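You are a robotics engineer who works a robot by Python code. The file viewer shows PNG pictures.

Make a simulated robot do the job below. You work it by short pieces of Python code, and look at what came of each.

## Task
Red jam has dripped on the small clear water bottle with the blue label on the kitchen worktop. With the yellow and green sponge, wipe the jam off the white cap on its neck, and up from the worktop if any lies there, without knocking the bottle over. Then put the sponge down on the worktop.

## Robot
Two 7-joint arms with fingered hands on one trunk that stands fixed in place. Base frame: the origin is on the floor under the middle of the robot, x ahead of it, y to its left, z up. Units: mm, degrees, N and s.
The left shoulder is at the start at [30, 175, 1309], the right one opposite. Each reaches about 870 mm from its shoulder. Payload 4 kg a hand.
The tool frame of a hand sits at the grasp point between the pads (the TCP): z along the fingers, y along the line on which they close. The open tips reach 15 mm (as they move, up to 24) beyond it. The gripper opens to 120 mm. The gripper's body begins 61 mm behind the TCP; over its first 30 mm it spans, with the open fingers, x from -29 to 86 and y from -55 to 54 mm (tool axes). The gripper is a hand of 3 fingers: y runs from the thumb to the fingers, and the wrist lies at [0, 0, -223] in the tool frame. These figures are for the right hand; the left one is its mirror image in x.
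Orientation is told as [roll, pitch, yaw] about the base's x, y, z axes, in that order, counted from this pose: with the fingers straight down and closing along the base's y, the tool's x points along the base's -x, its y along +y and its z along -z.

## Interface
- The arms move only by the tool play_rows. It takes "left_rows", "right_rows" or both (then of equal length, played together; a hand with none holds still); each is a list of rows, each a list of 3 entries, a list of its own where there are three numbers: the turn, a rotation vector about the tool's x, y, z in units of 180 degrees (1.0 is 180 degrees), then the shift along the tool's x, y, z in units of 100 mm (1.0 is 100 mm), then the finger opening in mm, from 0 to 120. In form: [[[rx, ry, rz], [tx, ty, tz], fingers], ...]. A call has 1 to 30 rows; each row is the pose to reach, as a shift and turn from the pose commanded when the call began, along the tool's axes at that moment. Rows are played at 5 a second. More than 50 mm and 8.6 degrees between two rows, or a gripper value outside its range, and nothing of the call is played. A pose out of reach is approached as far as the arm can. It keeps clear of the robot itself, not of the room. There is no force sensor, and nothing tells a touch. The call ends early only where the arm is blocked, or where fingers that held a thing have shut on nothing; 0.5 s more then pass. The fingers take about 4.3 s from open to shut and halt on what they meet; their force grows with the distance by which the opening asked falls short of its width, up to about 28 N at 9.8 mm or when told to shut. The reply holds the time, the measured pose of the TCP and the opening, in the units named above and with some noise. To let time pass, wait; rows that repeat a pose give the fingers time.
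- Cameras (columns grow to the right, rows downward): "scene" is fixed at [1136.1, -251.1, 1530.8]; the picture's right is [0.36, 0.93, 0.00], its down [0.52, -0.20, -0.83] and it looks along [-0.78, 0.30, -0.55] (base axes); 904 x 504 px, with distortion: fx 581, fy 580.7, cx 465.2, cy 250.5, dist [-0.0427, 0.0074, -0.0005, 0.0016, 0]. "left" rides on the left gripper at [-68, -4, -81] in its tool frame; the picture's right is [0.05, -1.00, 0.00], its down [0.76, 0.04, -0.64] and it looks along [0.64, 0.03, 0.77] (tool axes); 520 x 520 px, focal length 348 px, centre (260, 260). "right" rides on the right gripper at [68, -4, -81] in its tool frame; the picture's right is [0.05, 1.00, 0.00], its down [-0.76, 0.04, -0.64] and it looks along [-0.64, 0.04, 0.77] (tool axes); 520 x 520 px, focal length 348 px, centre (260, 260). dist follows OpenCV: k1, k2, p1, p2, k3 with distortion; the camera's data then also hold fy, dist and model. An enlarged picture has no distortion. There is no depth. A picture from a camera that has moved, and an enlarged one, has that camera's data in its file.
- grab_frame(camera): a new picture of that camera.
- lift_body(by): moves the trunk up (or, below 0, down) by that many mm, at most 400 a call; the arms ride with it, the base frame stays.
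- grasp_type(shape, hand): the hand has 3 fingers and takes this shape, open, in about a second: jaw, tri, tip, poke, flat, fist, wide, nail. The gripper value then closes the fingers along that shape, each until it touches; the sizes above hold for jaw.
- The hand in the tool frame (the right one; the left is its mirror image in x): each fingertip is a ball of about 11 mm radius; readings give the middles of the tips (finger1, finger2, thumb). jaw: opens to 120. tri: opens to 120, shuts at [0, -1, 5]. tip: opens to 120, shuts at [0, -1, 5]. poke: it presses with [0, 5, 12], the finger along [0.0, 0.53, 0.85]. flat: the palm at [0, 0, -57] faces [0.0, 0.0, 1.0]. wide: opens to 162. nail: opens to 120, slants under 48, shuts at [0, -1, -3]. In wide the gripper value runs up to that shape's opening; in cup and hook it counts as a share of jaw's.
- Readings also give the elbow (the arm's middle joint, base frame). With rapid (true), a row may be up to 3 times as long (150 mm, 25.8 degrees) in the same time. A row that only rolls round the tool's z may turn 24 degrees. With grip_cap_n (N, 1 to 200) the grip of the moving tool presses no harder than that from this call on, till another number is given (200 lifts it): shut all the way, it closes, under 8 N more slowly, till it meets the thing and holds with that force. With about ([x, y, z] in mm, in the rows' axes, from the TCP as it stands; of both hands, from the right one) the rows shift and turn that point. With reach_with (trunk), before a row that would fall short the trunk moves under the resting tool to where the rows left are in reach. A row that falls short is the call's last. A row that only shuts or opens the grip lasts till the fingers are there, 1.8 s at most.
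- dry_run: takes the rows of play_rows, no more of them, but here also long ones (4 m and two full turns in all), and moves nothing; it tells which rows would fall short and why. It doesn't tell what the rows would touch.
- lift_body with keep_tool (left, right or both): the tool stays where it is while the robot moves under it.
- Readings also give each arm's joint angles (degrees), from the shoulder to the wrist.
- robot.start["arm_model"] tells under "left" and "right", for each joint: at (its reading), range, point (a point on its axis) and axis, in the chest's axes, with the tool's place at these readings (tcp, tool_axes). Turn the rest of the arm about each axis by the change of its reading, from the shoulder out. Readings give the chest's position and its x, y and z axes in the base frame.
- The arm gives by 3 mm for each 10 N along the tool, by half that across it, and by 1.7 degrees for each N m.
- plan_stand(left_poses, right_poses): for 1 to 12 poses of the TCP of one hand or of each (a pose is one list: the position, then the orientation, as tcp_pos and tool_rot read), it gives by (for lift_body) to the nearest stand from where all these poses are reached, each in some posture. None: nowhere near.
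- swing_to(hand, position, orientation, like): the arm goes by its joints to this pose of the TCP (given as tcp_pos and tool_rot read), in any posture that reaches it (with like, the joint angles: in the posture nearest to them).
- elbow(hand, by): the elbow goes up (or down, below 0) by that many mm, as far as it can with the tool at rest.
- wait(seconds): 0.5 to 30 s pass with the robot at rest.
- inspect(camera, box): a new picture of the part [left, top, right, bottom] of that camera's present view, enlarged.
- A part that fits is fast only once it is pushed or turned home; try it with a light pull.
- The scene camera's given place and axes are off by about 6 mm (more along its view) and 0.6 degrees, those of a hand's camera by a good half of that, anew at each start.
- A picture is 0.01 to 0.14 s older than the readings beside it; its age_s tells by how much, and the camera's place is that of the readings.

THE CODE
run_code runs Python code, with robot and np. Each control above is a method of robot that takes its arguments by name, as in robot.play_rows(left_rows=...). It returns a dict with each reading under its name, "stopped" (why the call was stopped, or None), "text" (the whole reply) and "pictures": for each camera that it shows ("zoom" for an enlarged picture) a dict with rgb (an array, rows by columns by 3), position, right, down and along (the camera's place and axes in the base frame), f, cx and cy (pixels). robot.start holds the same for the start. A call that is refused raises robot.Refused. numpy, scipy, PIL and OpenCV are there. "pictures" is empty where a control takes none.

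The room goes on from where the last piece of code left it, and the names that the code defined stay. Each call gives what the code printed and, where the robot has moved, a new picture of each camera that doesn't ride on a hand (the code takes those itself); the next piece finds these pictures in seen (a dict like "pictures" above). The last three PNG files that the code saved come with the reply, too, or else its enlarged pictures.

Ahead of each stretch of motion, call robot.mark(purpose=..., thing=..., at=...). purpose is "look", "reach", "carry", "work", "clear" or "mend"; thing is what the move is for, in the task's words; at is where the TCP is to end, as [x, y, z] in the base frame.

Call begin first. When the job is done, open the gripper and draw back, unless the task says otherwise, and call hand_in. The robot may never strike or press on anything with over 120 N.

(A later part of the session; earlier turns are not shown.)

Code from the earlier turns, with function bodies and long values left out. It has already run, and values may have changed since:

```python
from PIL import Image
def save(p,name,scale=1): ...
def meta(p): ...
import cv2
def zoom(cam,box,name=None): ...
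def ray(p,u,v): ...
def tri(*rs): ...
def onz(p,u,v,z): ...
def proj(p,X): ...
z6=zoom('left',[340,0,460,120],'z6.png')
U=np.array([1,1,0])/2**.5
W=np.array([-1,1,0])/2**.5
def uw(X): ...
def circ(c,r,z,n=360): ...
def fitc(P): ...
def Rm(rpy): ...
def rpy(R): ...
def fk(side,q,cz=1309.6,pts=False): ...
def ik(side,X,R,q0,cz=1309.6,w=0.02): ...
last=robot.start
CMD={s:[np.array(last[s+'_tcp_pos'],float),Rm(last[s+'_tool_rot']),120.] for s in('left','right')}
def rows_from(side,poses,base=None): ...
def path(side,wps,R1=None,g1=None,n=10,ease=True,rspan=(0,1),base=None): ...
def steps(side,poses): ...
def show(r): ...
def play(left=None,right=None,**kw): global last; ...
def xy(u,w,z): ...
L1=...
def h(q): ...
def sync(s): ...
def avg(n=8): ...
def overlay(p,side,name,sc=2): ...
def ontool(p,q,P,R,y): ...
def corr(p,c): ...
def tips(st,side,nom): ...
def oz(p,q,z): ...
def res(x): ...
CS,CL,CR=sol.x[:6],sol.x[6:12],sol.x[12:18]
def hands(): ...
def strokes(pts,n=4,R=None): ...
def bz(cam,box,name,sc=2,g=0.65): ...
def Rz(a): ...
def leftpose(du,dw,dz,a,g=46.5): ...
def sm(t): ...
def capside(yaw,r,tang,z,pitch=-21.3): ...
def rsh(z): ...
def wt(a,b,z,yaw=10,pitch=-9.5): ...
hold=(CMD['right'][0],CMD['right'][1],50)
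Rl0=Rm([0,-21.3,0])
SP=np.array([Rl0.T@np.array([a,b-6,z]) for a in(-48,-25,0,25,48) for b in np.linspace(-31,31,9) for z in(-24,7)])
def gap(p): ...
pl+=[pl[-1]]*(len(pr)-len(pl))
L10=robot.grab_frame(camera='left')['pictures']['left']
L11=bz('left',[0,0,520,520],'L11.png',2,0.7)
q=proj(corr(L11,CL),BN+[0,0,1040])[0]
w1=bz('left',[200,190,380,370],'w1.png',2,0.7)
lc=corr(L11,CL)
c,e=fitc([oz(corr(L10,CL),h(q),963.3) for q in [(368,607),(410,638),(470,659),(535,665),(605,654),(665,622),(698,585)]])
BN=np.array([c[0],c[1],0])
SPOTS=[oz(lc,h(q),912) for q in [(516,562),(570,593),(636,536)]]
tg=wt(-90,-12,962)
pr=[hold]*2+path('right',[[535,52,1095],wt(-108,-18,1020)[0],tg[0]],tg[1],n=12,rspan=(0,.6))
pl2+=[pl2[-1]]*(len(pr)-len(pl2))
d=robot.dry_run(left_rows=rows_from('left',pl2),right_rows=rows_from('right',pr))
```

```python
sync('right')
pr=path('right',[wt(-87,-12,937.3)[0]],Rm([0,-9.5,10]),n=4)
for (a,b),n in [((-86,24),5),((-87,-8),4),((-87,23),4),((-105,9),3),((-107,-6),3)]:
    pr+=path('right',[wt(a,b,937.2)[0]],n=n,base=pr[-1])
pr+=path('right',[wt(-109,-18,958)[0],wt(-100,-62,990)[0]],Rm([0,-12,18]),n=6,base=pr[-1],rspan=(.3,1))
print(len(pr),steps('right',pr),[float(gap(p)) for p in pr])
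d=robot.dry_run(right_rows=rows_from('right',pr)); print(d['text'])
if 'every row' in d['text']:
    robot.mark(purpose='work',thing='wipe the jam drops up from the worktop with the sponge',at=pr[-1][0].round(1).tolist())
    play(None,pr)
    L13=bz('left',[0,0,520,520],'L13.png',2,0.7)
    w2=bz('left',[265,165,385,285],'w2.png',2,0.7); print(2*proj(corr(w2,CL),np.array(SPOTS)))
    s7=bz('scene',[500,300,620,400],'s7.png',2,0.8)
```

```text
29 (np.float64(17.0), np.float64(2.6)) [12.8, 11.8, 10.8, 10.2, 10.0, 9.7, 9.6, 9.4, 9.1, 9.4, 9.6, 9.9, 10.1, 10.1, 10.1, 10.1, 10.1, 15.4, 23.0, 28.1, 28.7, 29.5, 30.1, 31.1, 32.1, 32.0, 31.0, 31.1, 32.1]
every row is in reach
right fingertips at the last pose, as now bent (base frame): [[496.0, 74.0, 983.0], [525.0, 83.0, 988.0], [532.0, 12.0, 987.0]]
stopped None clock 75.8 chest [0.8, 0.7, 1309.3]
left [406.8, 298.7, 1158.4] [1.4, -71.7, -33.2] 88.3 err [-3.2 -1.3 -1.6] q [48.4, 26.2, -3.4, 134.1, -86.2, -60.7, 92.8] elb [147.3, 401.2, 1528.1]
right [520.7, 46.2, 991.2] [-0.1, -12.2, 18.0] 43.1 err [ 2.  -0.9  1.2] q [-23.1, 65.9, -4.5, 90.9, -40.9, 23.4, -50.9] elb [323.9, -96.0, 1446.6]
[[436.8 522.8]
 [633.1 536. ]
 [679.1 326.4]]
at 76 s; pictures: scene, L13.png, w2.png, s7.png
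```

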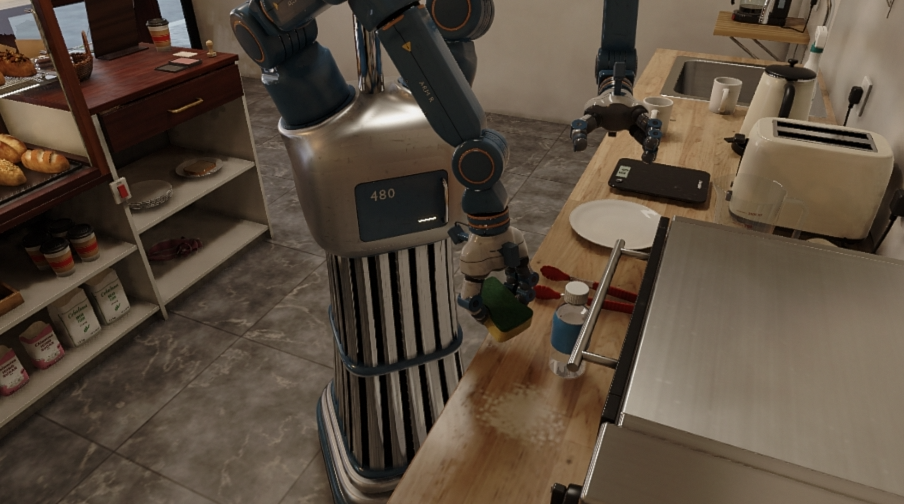

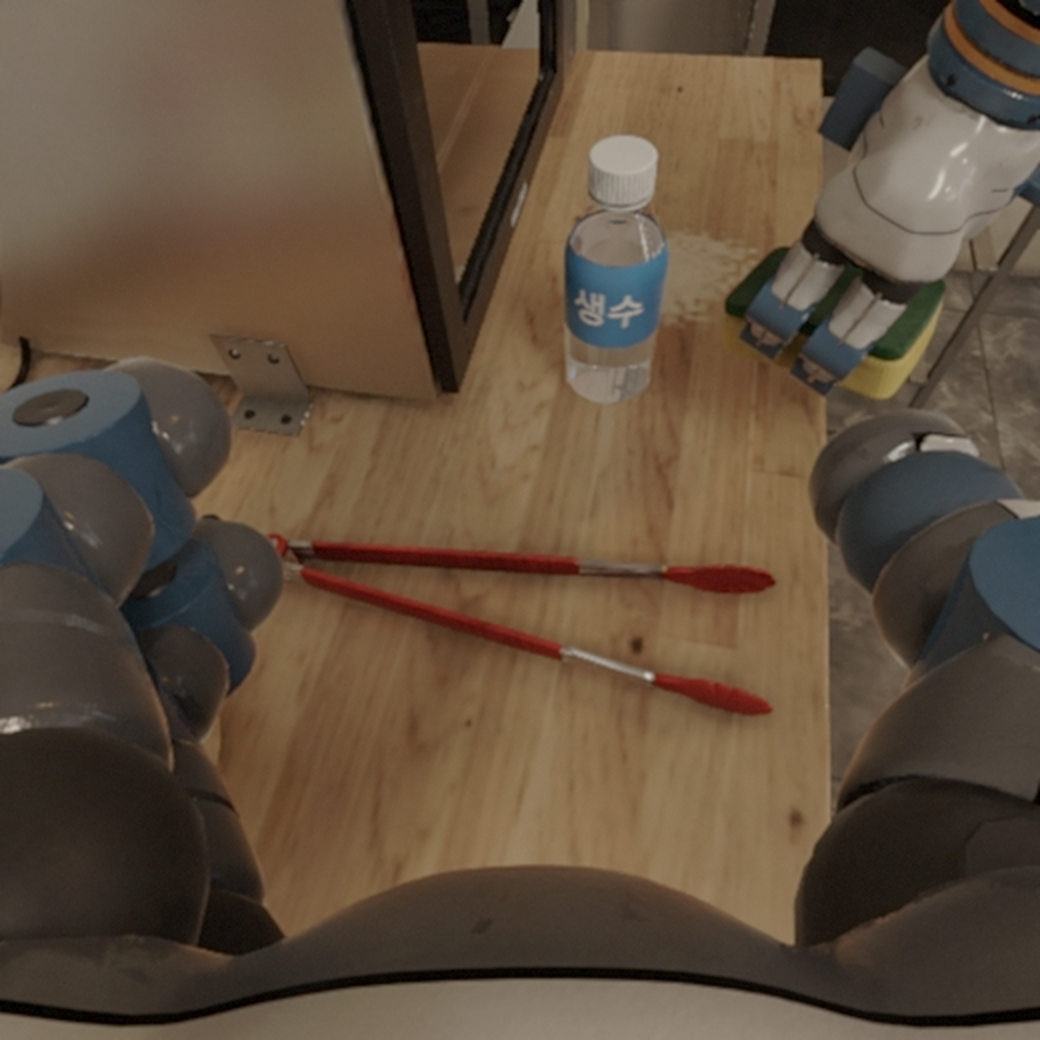

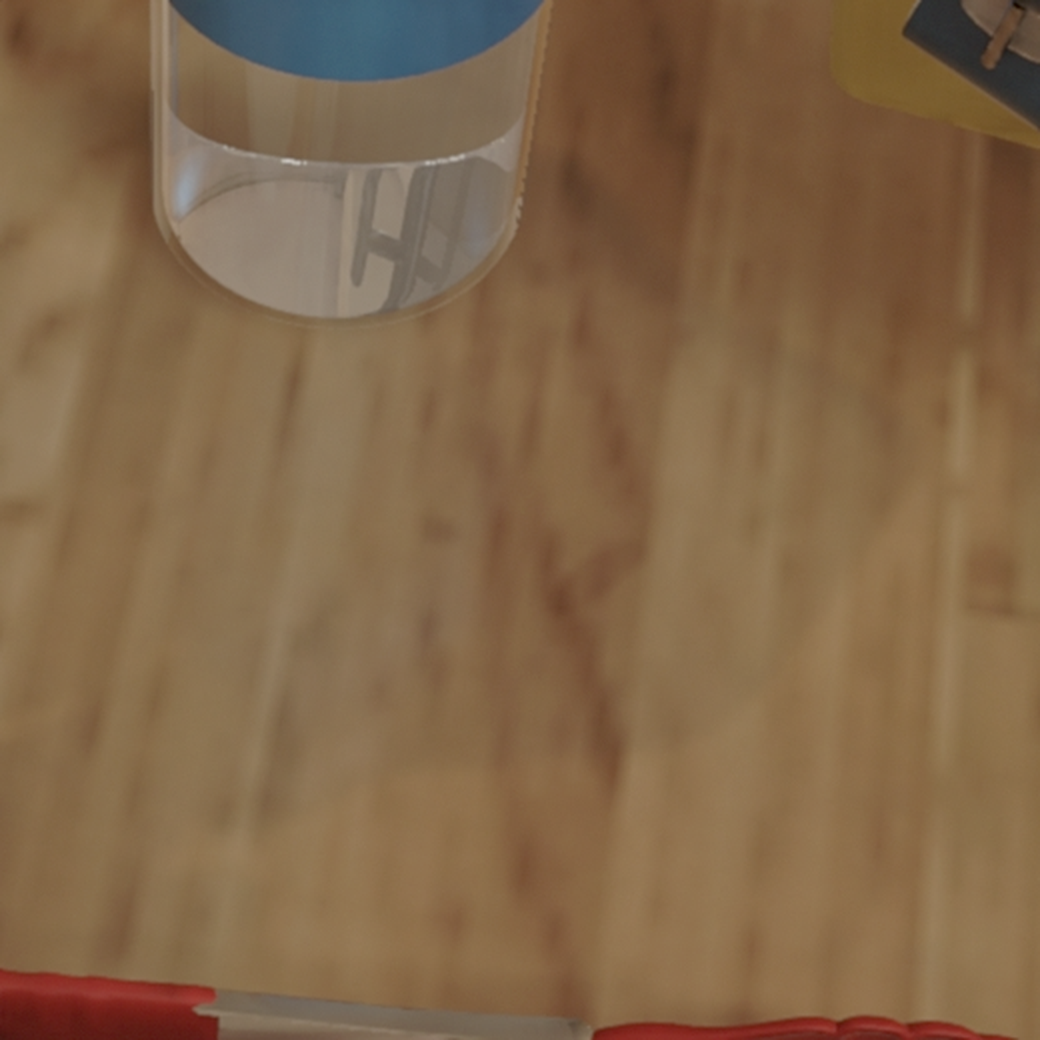

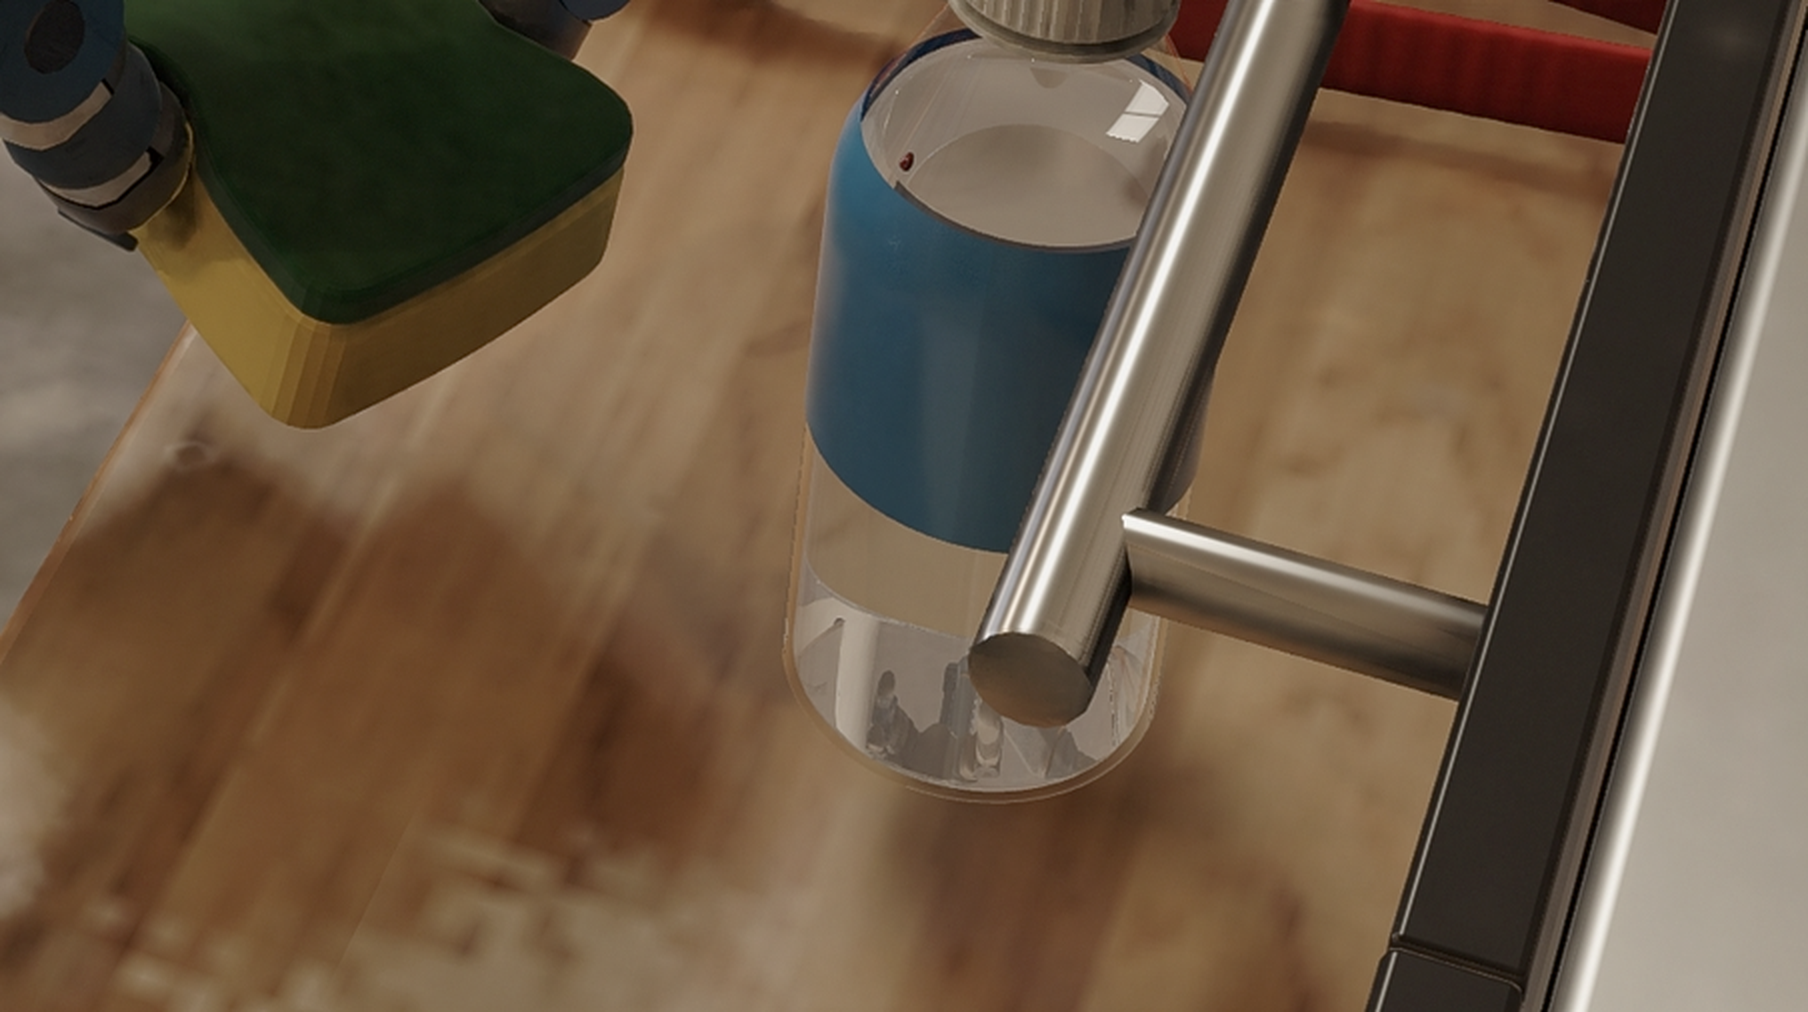

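```python
def rect(p,c,u0=420,u1=560,w0=-370,w1_=-240,s=4):
    pc=corr(p,c); uu,ww=np.meshgrid(np.arange(u0,u1,1/s),np.arange(w1_,w0,-1/s))
    X=uu.reshape(-1,1)*U+ww.reshape(-1,1)*W+[0,0,911.6]; q=proj(pc,X).astype(np.float32)
    im=cv2.remap(p['rgb'],q[:,0].reshape(uu.shape),q[:,1].reshape(uu.shape),cv2.INTER_CUBIC).astype(float)
    m=np.median(im[40:300,40:300].reshape(-1,3),0); return np.clip((im/m-1)*2.2*140+140,0,255).astype(np.uint8)
ims=[rect(L1,CL),rect(w1,CL),rect(w2,CL),rect(z6,CL)]
Image.fromarray(np.vstack([np.hstack(ims[:2]),np.hstack(ims[2:])])).save('cmp.png')
w3=bz('left',[200,100,340,240],'w3.png',2,0.7)
w4=bz('left',[270,55,355,140],'w4.png',2,0.7)
```

```text
at 76 s; pictures: cmp.png, w3.png, w4.png
```

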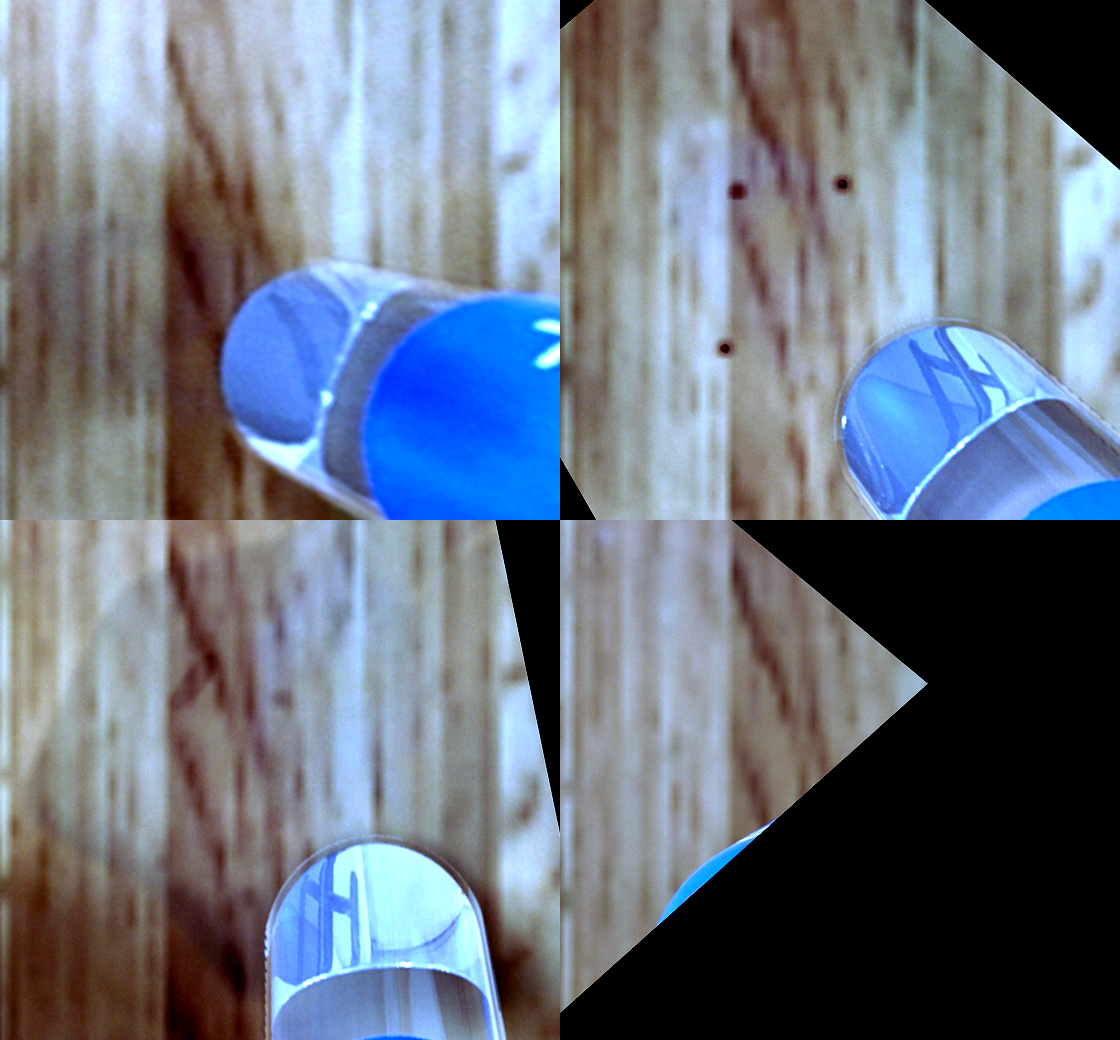

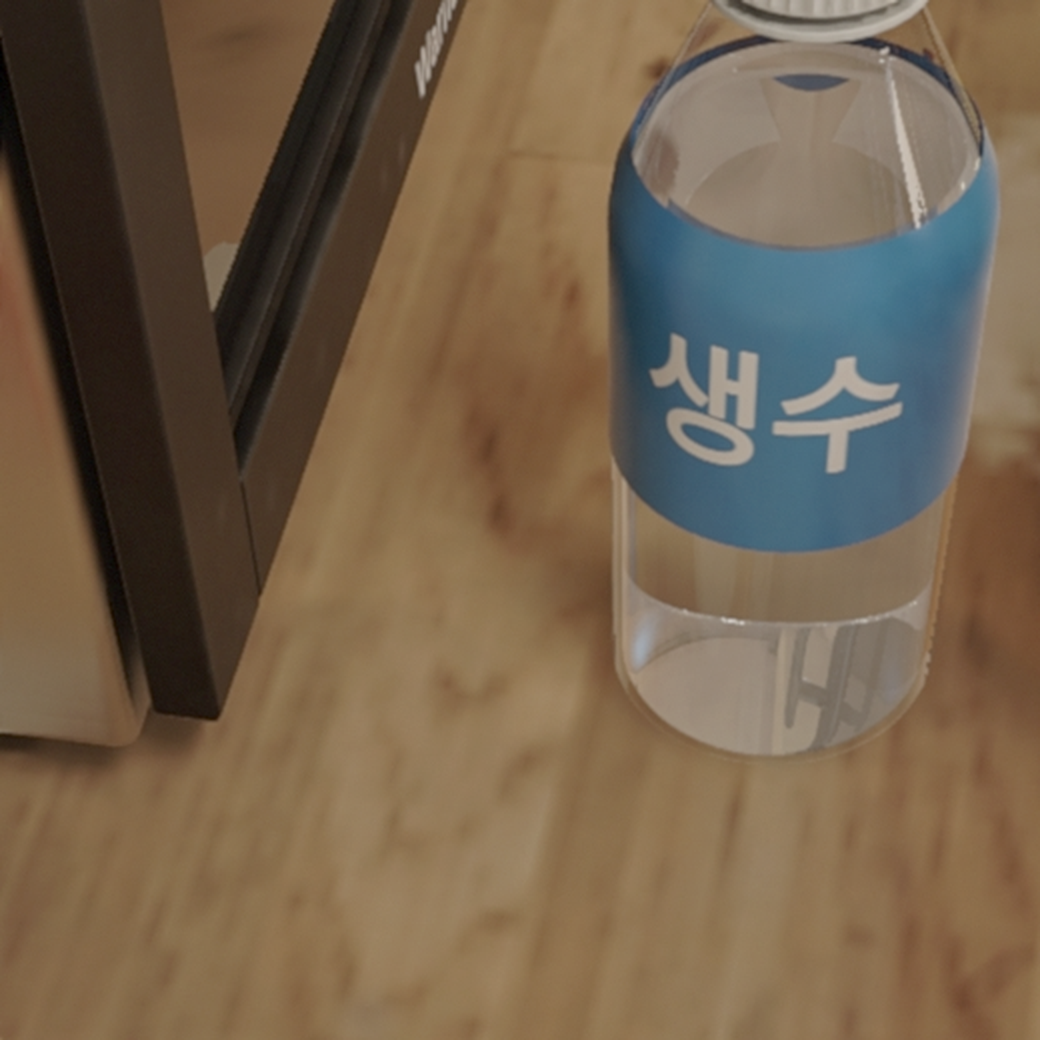

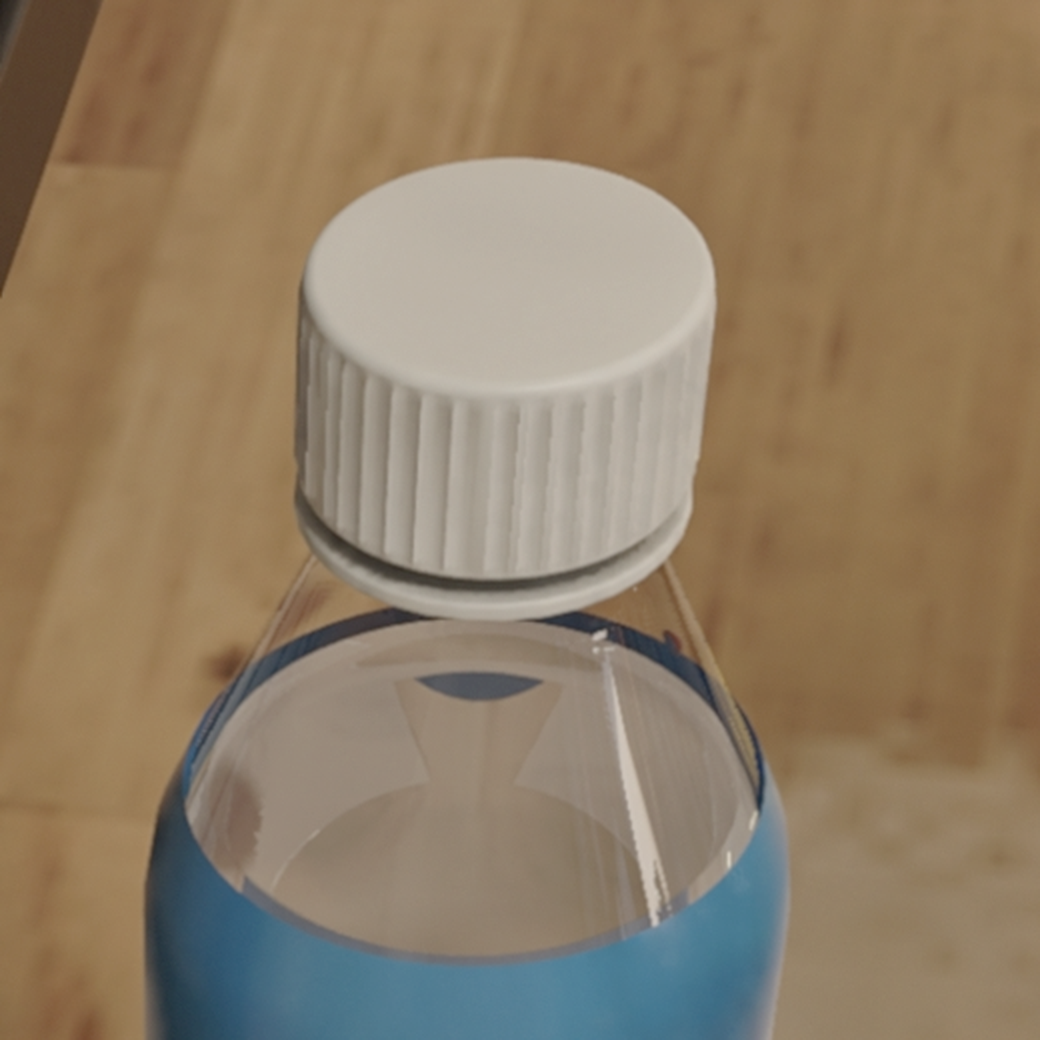

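```python
sync('right')
def w45(a,b,z): return wt(a,b,z,45)[0]
R45=Rm([0,-9.5,45])
pr=path('right',[w45(-106,52,968),w45(-99,63,937.8)],R45,n=8,rspan=(0,.75))
for a in (-63,-99,-63,-101):
    pr+=path('right',[w45(a,63,937.6)],n=4,base=pr[-1])
pr+=path('right',[w45(-103,52,960),w45(-106,-5,985)],Rm([0,-13,45]),n=6,base=pr[-1],rspan=(.3,1))
print(len(pr),steps('right',pr),[float(gap(p)) for p in pr],[uw(p[0]) for p in pr[:8]])
d=robot.dry_run(right_rows=rows_from('right',pr)); print(d['text'])
if 'every row' in d['text'] and min(gap(p) for p in pr)>5:
    robot.mark(purpose='work',thing='wipe the last jam smears up from the worktop with the sponge',at=pr[-1][0].round(1).tolist())
    play(None,pr)
    L13=bz('left',[0,0,520,520],'L13.png',2,0.7)
    w5=bz('left',[265,165,385,285],'w5.png',2,0.7)
    ims=[rect(L1,CL),rect(w1,CL),rect(w2,CL),rect(w5,CL)]
    Image.fromarray(np.vstack([np.hstack(ims[:2]),np.hstack(ims[2:])])).save('cmp.png')
```

```text
30 (np.float64(18.9), np.float64(5.9)) [32.6, 37.0, 39.4, 37.6, 33.9, 32.5, 31.8, 31.4, 25.7, 17.2, 10.0, 6.7, 10.0, 17.2, 25.7, 31.4, 25.7, 17.2, 10.0, 6.7, 10.2, 17.9, 27.0, 33.1, 32.0, 30.0, 27.7, 28.1, 28.7, 29.1] [array([ 401.5, -328.9,  989.5]), array([ 402.7, -318.2,  986.4]), array([ 404.3, -305.6,  981.8]), array([ 406.3, -293.9,  974.9]), array([ 408.8, -285.2,  965.3]), array([ 411.4, -280.2,  954.1]), array([ 413.7, -277.5,  944.1]), array([ 415.1, -276. ,  937.8])]
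every row is in reach
right fingertips at the last pose, as now bent (base frame): [[497.0, 60.0, 977.0], [519.0, 80.0, 982.0], [557.0, 21.0, 981.0]]
stopped None clock 82.2 chest [0.8, 0.7, 1309.3]
left [406.8, 298.7, 1158.4] [1.4, -71.7, -33.2] 88.3 err [-3.2 -1.3 -1.6] q [48.4, 26.2, -3.4, 134.1, -86.2, -60.7, 92.8] elb [147.3, 401.2, 1528.1]
right [529.4, 45.0, 986.2] [-0.3, -13.0, 45.0] 43.1 err [-2.4 -0.4  1.2] q [-11.5, 66.9, 7.2, 88.1, -48.3, 26.5, -78.7] elb [341.5, -143.4, 1423.0]
at 82 s; pictures: scene, L13.png, w5.png, cmp.png
```

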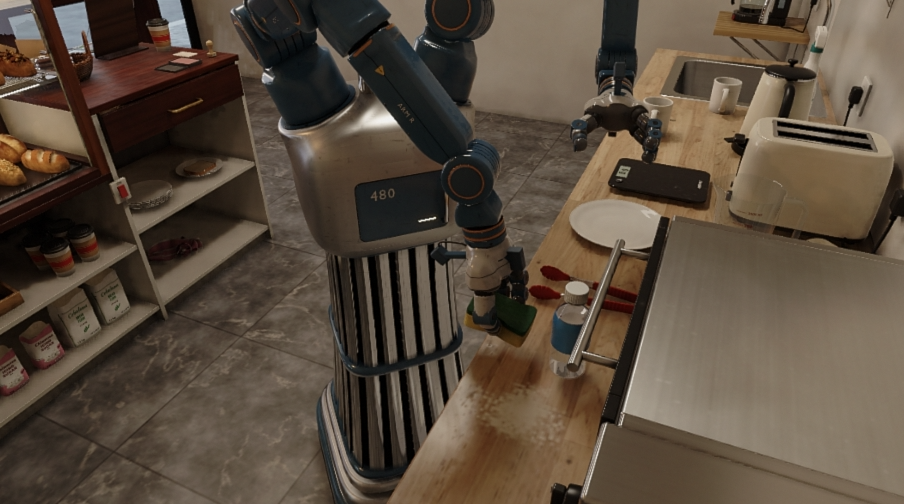

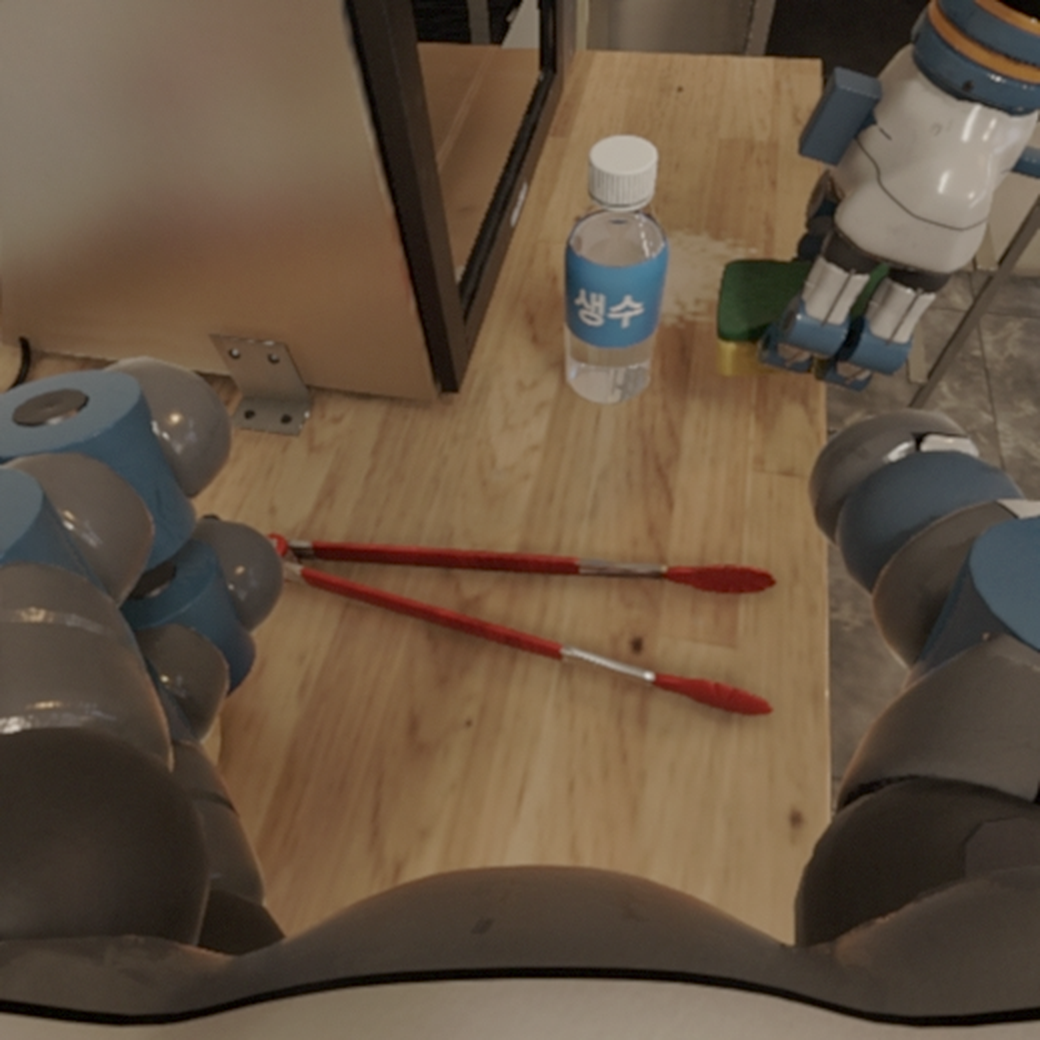

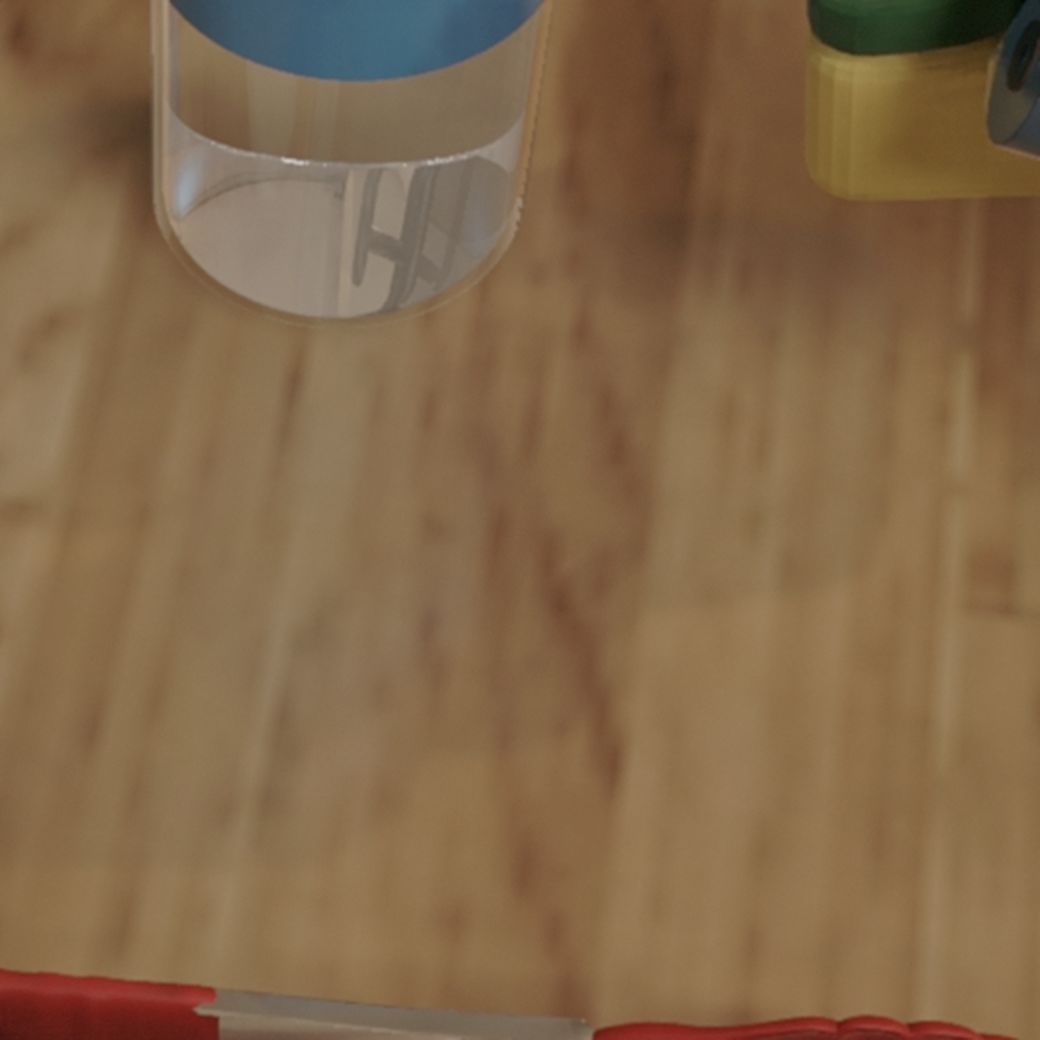

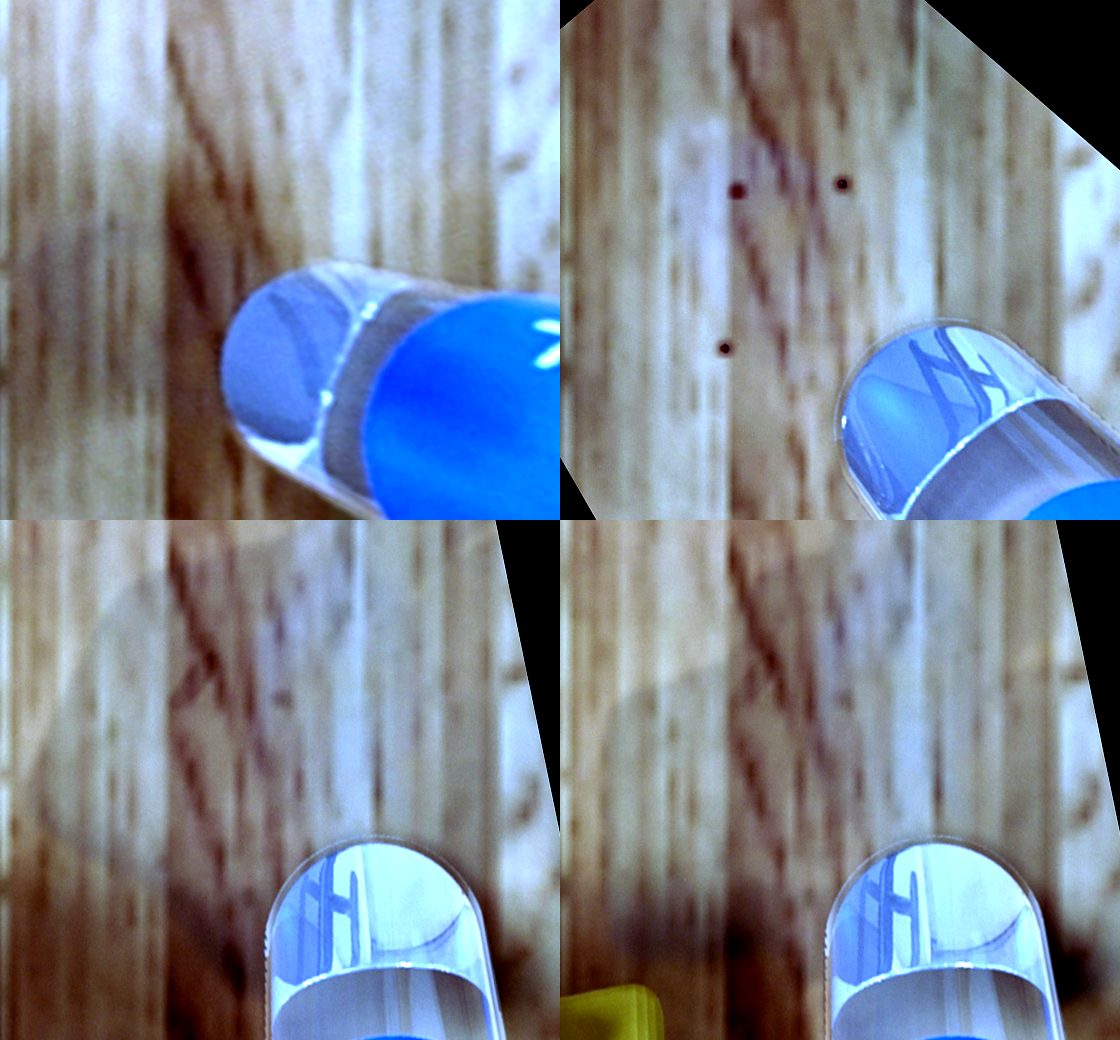

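```python
sync('right')
GP=xy(432,-561,935.8)
pr=path('right',[xy(412,-450,992),xy(428,-548,968),GP],Rm([0,-21.3,44.6]),n=12,rspan=(0,.7))
print(steps('right',pr),[float(gap(p)) for p in pr],[uw(p[0]) for p in pr])
d=robot.dry_run(right_rows=rows_from('right',pr)); print(d['text'])
if 'every row' in d['text']:
    robot.mark(purpose='carry',thing='yellow and green sponge, down on the worktop',at=GP.round(1).tolist())
    play(None,pr); print(uw(last['right_tcp_pos']))
    R14=bz('right',[0,0,520,520],'R14.png',2,0.8)
    s8=bz('scene',[390,380,540,504],'s8.png',1,0.7)
```

```text
(np.float64(30.1), np.float64(1.3)) [30.8, 30.4, 32.1, 41.3, 58.2, 81.1, 106.6, 129.9, 147.4, 157.8, 163.0, 165.8] [array([ 406.4, -352.2,  986.8]), array([ 406.8, -367.3,  987.8]), array([ 407.4, -386.8,  989. ]), array([ 408.6, -410.1,  990.3]), array([ 410.7, -436.8,  991.5]), array([ 414. , -466.3,  992.4]), array([ 418.2, -496.1,  991.3]), array([ 422.6, -522.1,  986.1]), array([ 426.4, -541.1,  975.6]), array([ 429.1, -552.2,  960.8]), array([ 430.9, -557.9,  946.1]), array([ 432. , -561. ,  935.8])]
every row is in reach
right fingertips at the last pose, as now bent (base frame): [[671.0, -75.0, 924.0], [692.0, -56.0, 934.0], [730.0, -115.0, 930.0]]
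stopped None clock 85.1 chest [0.4, 0.8, 1309.4]
left [406.5, 298.8, 1158.6] [1.4, -71.9, -33.3] 88.3 err [-3.5 -1.2 -1.4] q [48.4, 26.2, -3.4, 134.1, -86.2, -60.7, 92.7] elb [148.7, 400.7, 1528.7]
right [704.8, -89.0, 935.0] [0.3, -21.4, 44.7] 43.1 err [ 2.6  2.2 -0.8] q [9.0, 94.1, 28.7, 26.0, -39.7, 49.2, -128.7] elb [358.9, -190.1, 1246.4]
[ 435.4 -561.3  935. ]
at 85 s; pictures: scene, R14.png, s8.png
```

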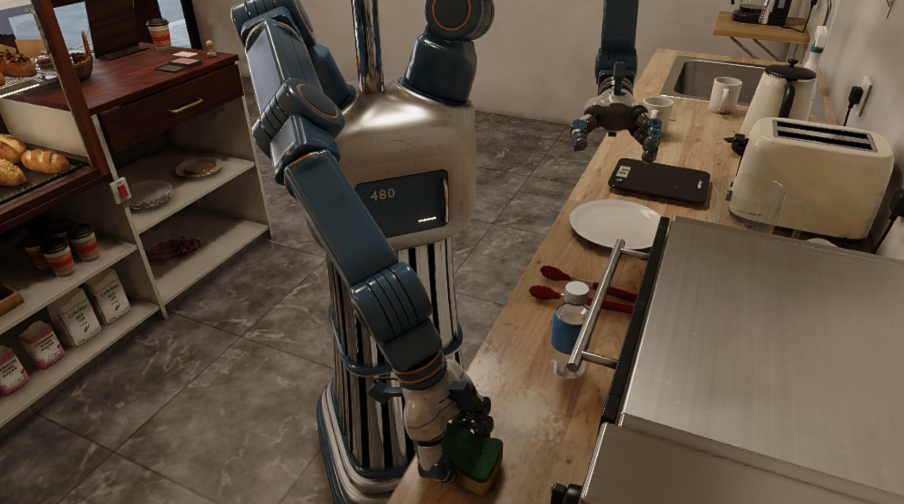

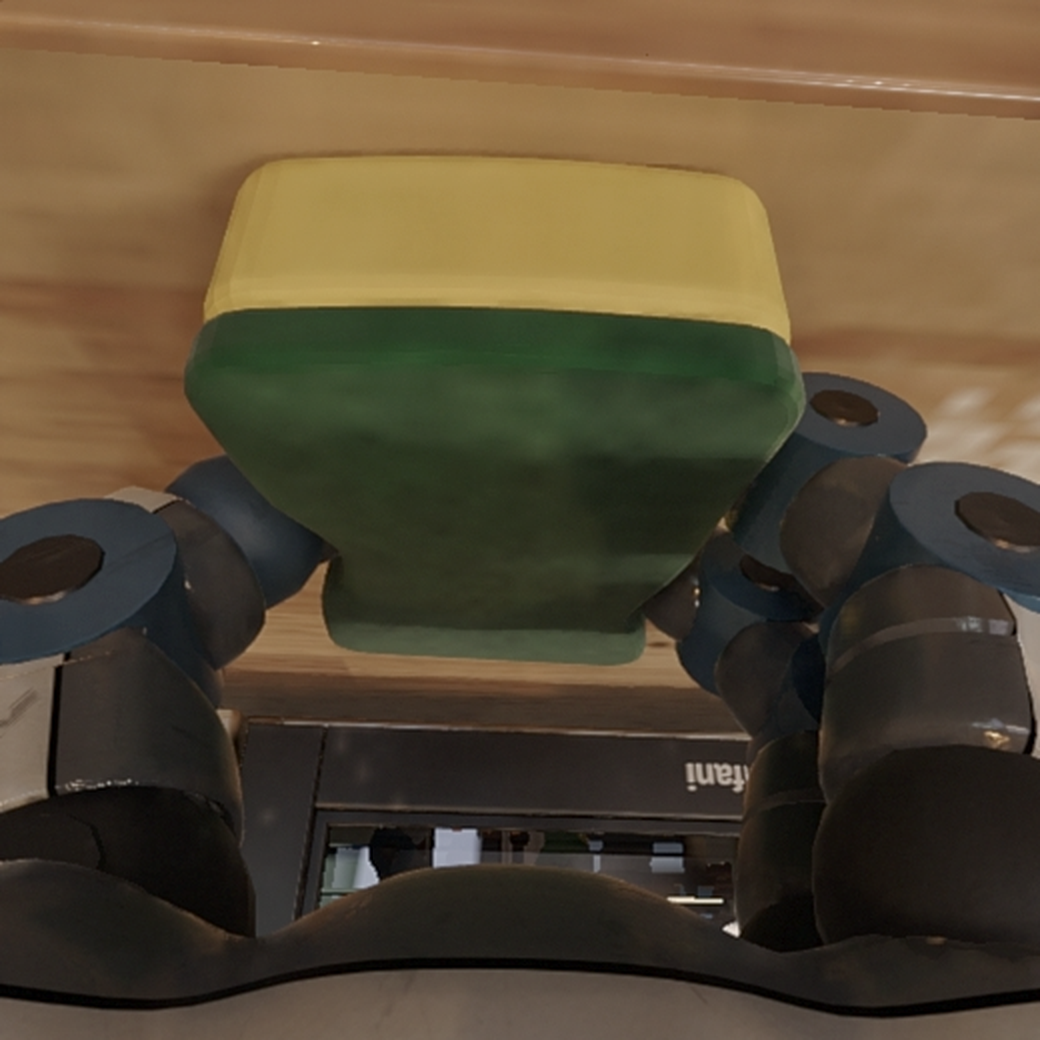

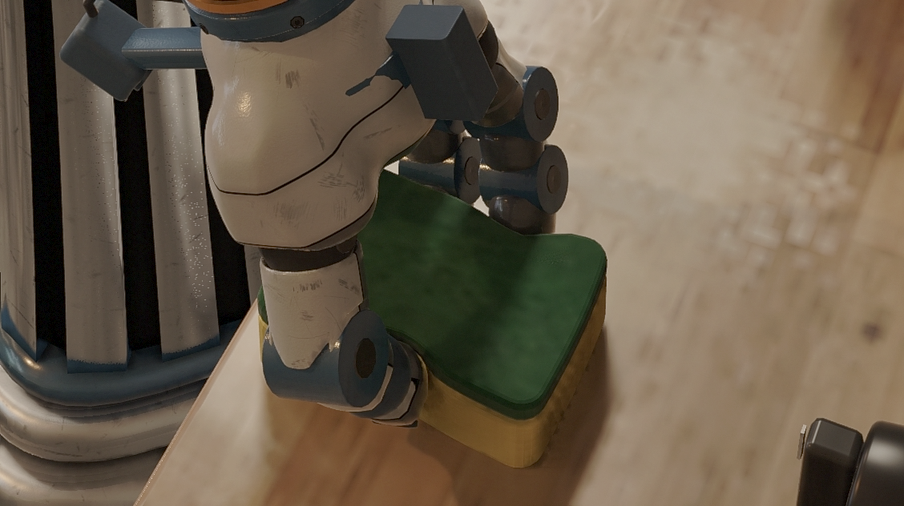

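```python
P,R,_=CMD['right']
END=np.array([570,-195,1130.])
robot.mark(purpose='clear',thing='yellow and green sponge',at=END.tolist())
play(None,[(P,R,92)])
if last['right_grip_width']>80:
    pr=path('right',[P-R[:,2]*45,END],R,100,n=11)
    d=robot.dry_run(right_rows=rows_from('right',pr)); print(d['text'],steps('right',pr))
    if 'every row' in d['text']: play(None,pr)
f1=bz('scene',[395,260,640,504],'f1.png',2,0.8)
f2=bz('scene',[550,272,605,322],'f2.png',1,0.8)
f3=bz('left',[220,40,460,280],'f3.png',2,0.7)
```

```text
stopped None clock 86.4 chest [0.9, 0.8, 1309.3]
left [407.0, 298.7, 1158.4] [1.5, -71.8, -33.3] 88.3 err [-3.  -1.3 -1.6] q [48.4, 26.2, -3.4, 134.1, -86.2, -60.7, 92.8] elb [148.7, 400.7, 1528.7]
right [704.0, -89.5, 933.3] [0.2, -21.4, 44.7] 92.7 err [ 1.8  1.7 -2.5] q [9.0, 94.3, 28.7, 26.0, -39.8, 49.0, -128.6] elb [357.4, -188.2, 1243.1]
every row is in reach
right fingertips at the last pose, as now bent (base frame): [[523.0, -162.0, 1118.0], [544.0, -144.0, 1129.0], [614.0, -236.0, 1124.0]] (np.float64(31.1), np.float64(0.0))
stopped None clock 89.2 chest [1.0, 0.8, 1309.5]
left [407.0, 298.7, 1158.3] [1.4, -71.8, -33.3] 88.3 err [-3.  -1.3 -1.7] q [48.4, 26.3, -3.4, 134.1, -86.2, -60.7, 92.7] elb [145.2, 402.1, 1528.9]
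right [572.8, -194.6, 1125.9] [0.2, -21.4, 44.7] 99.4 err [ 2.8  0.4 -4.1] q [28.8, 43.5, 31.0, 93.4, -39.5, 37.9, -115.7] elb [259.7, -346.7, 1479.2]
at 89 s; pictures: scene, f1.png, f2.png, f3.png
```

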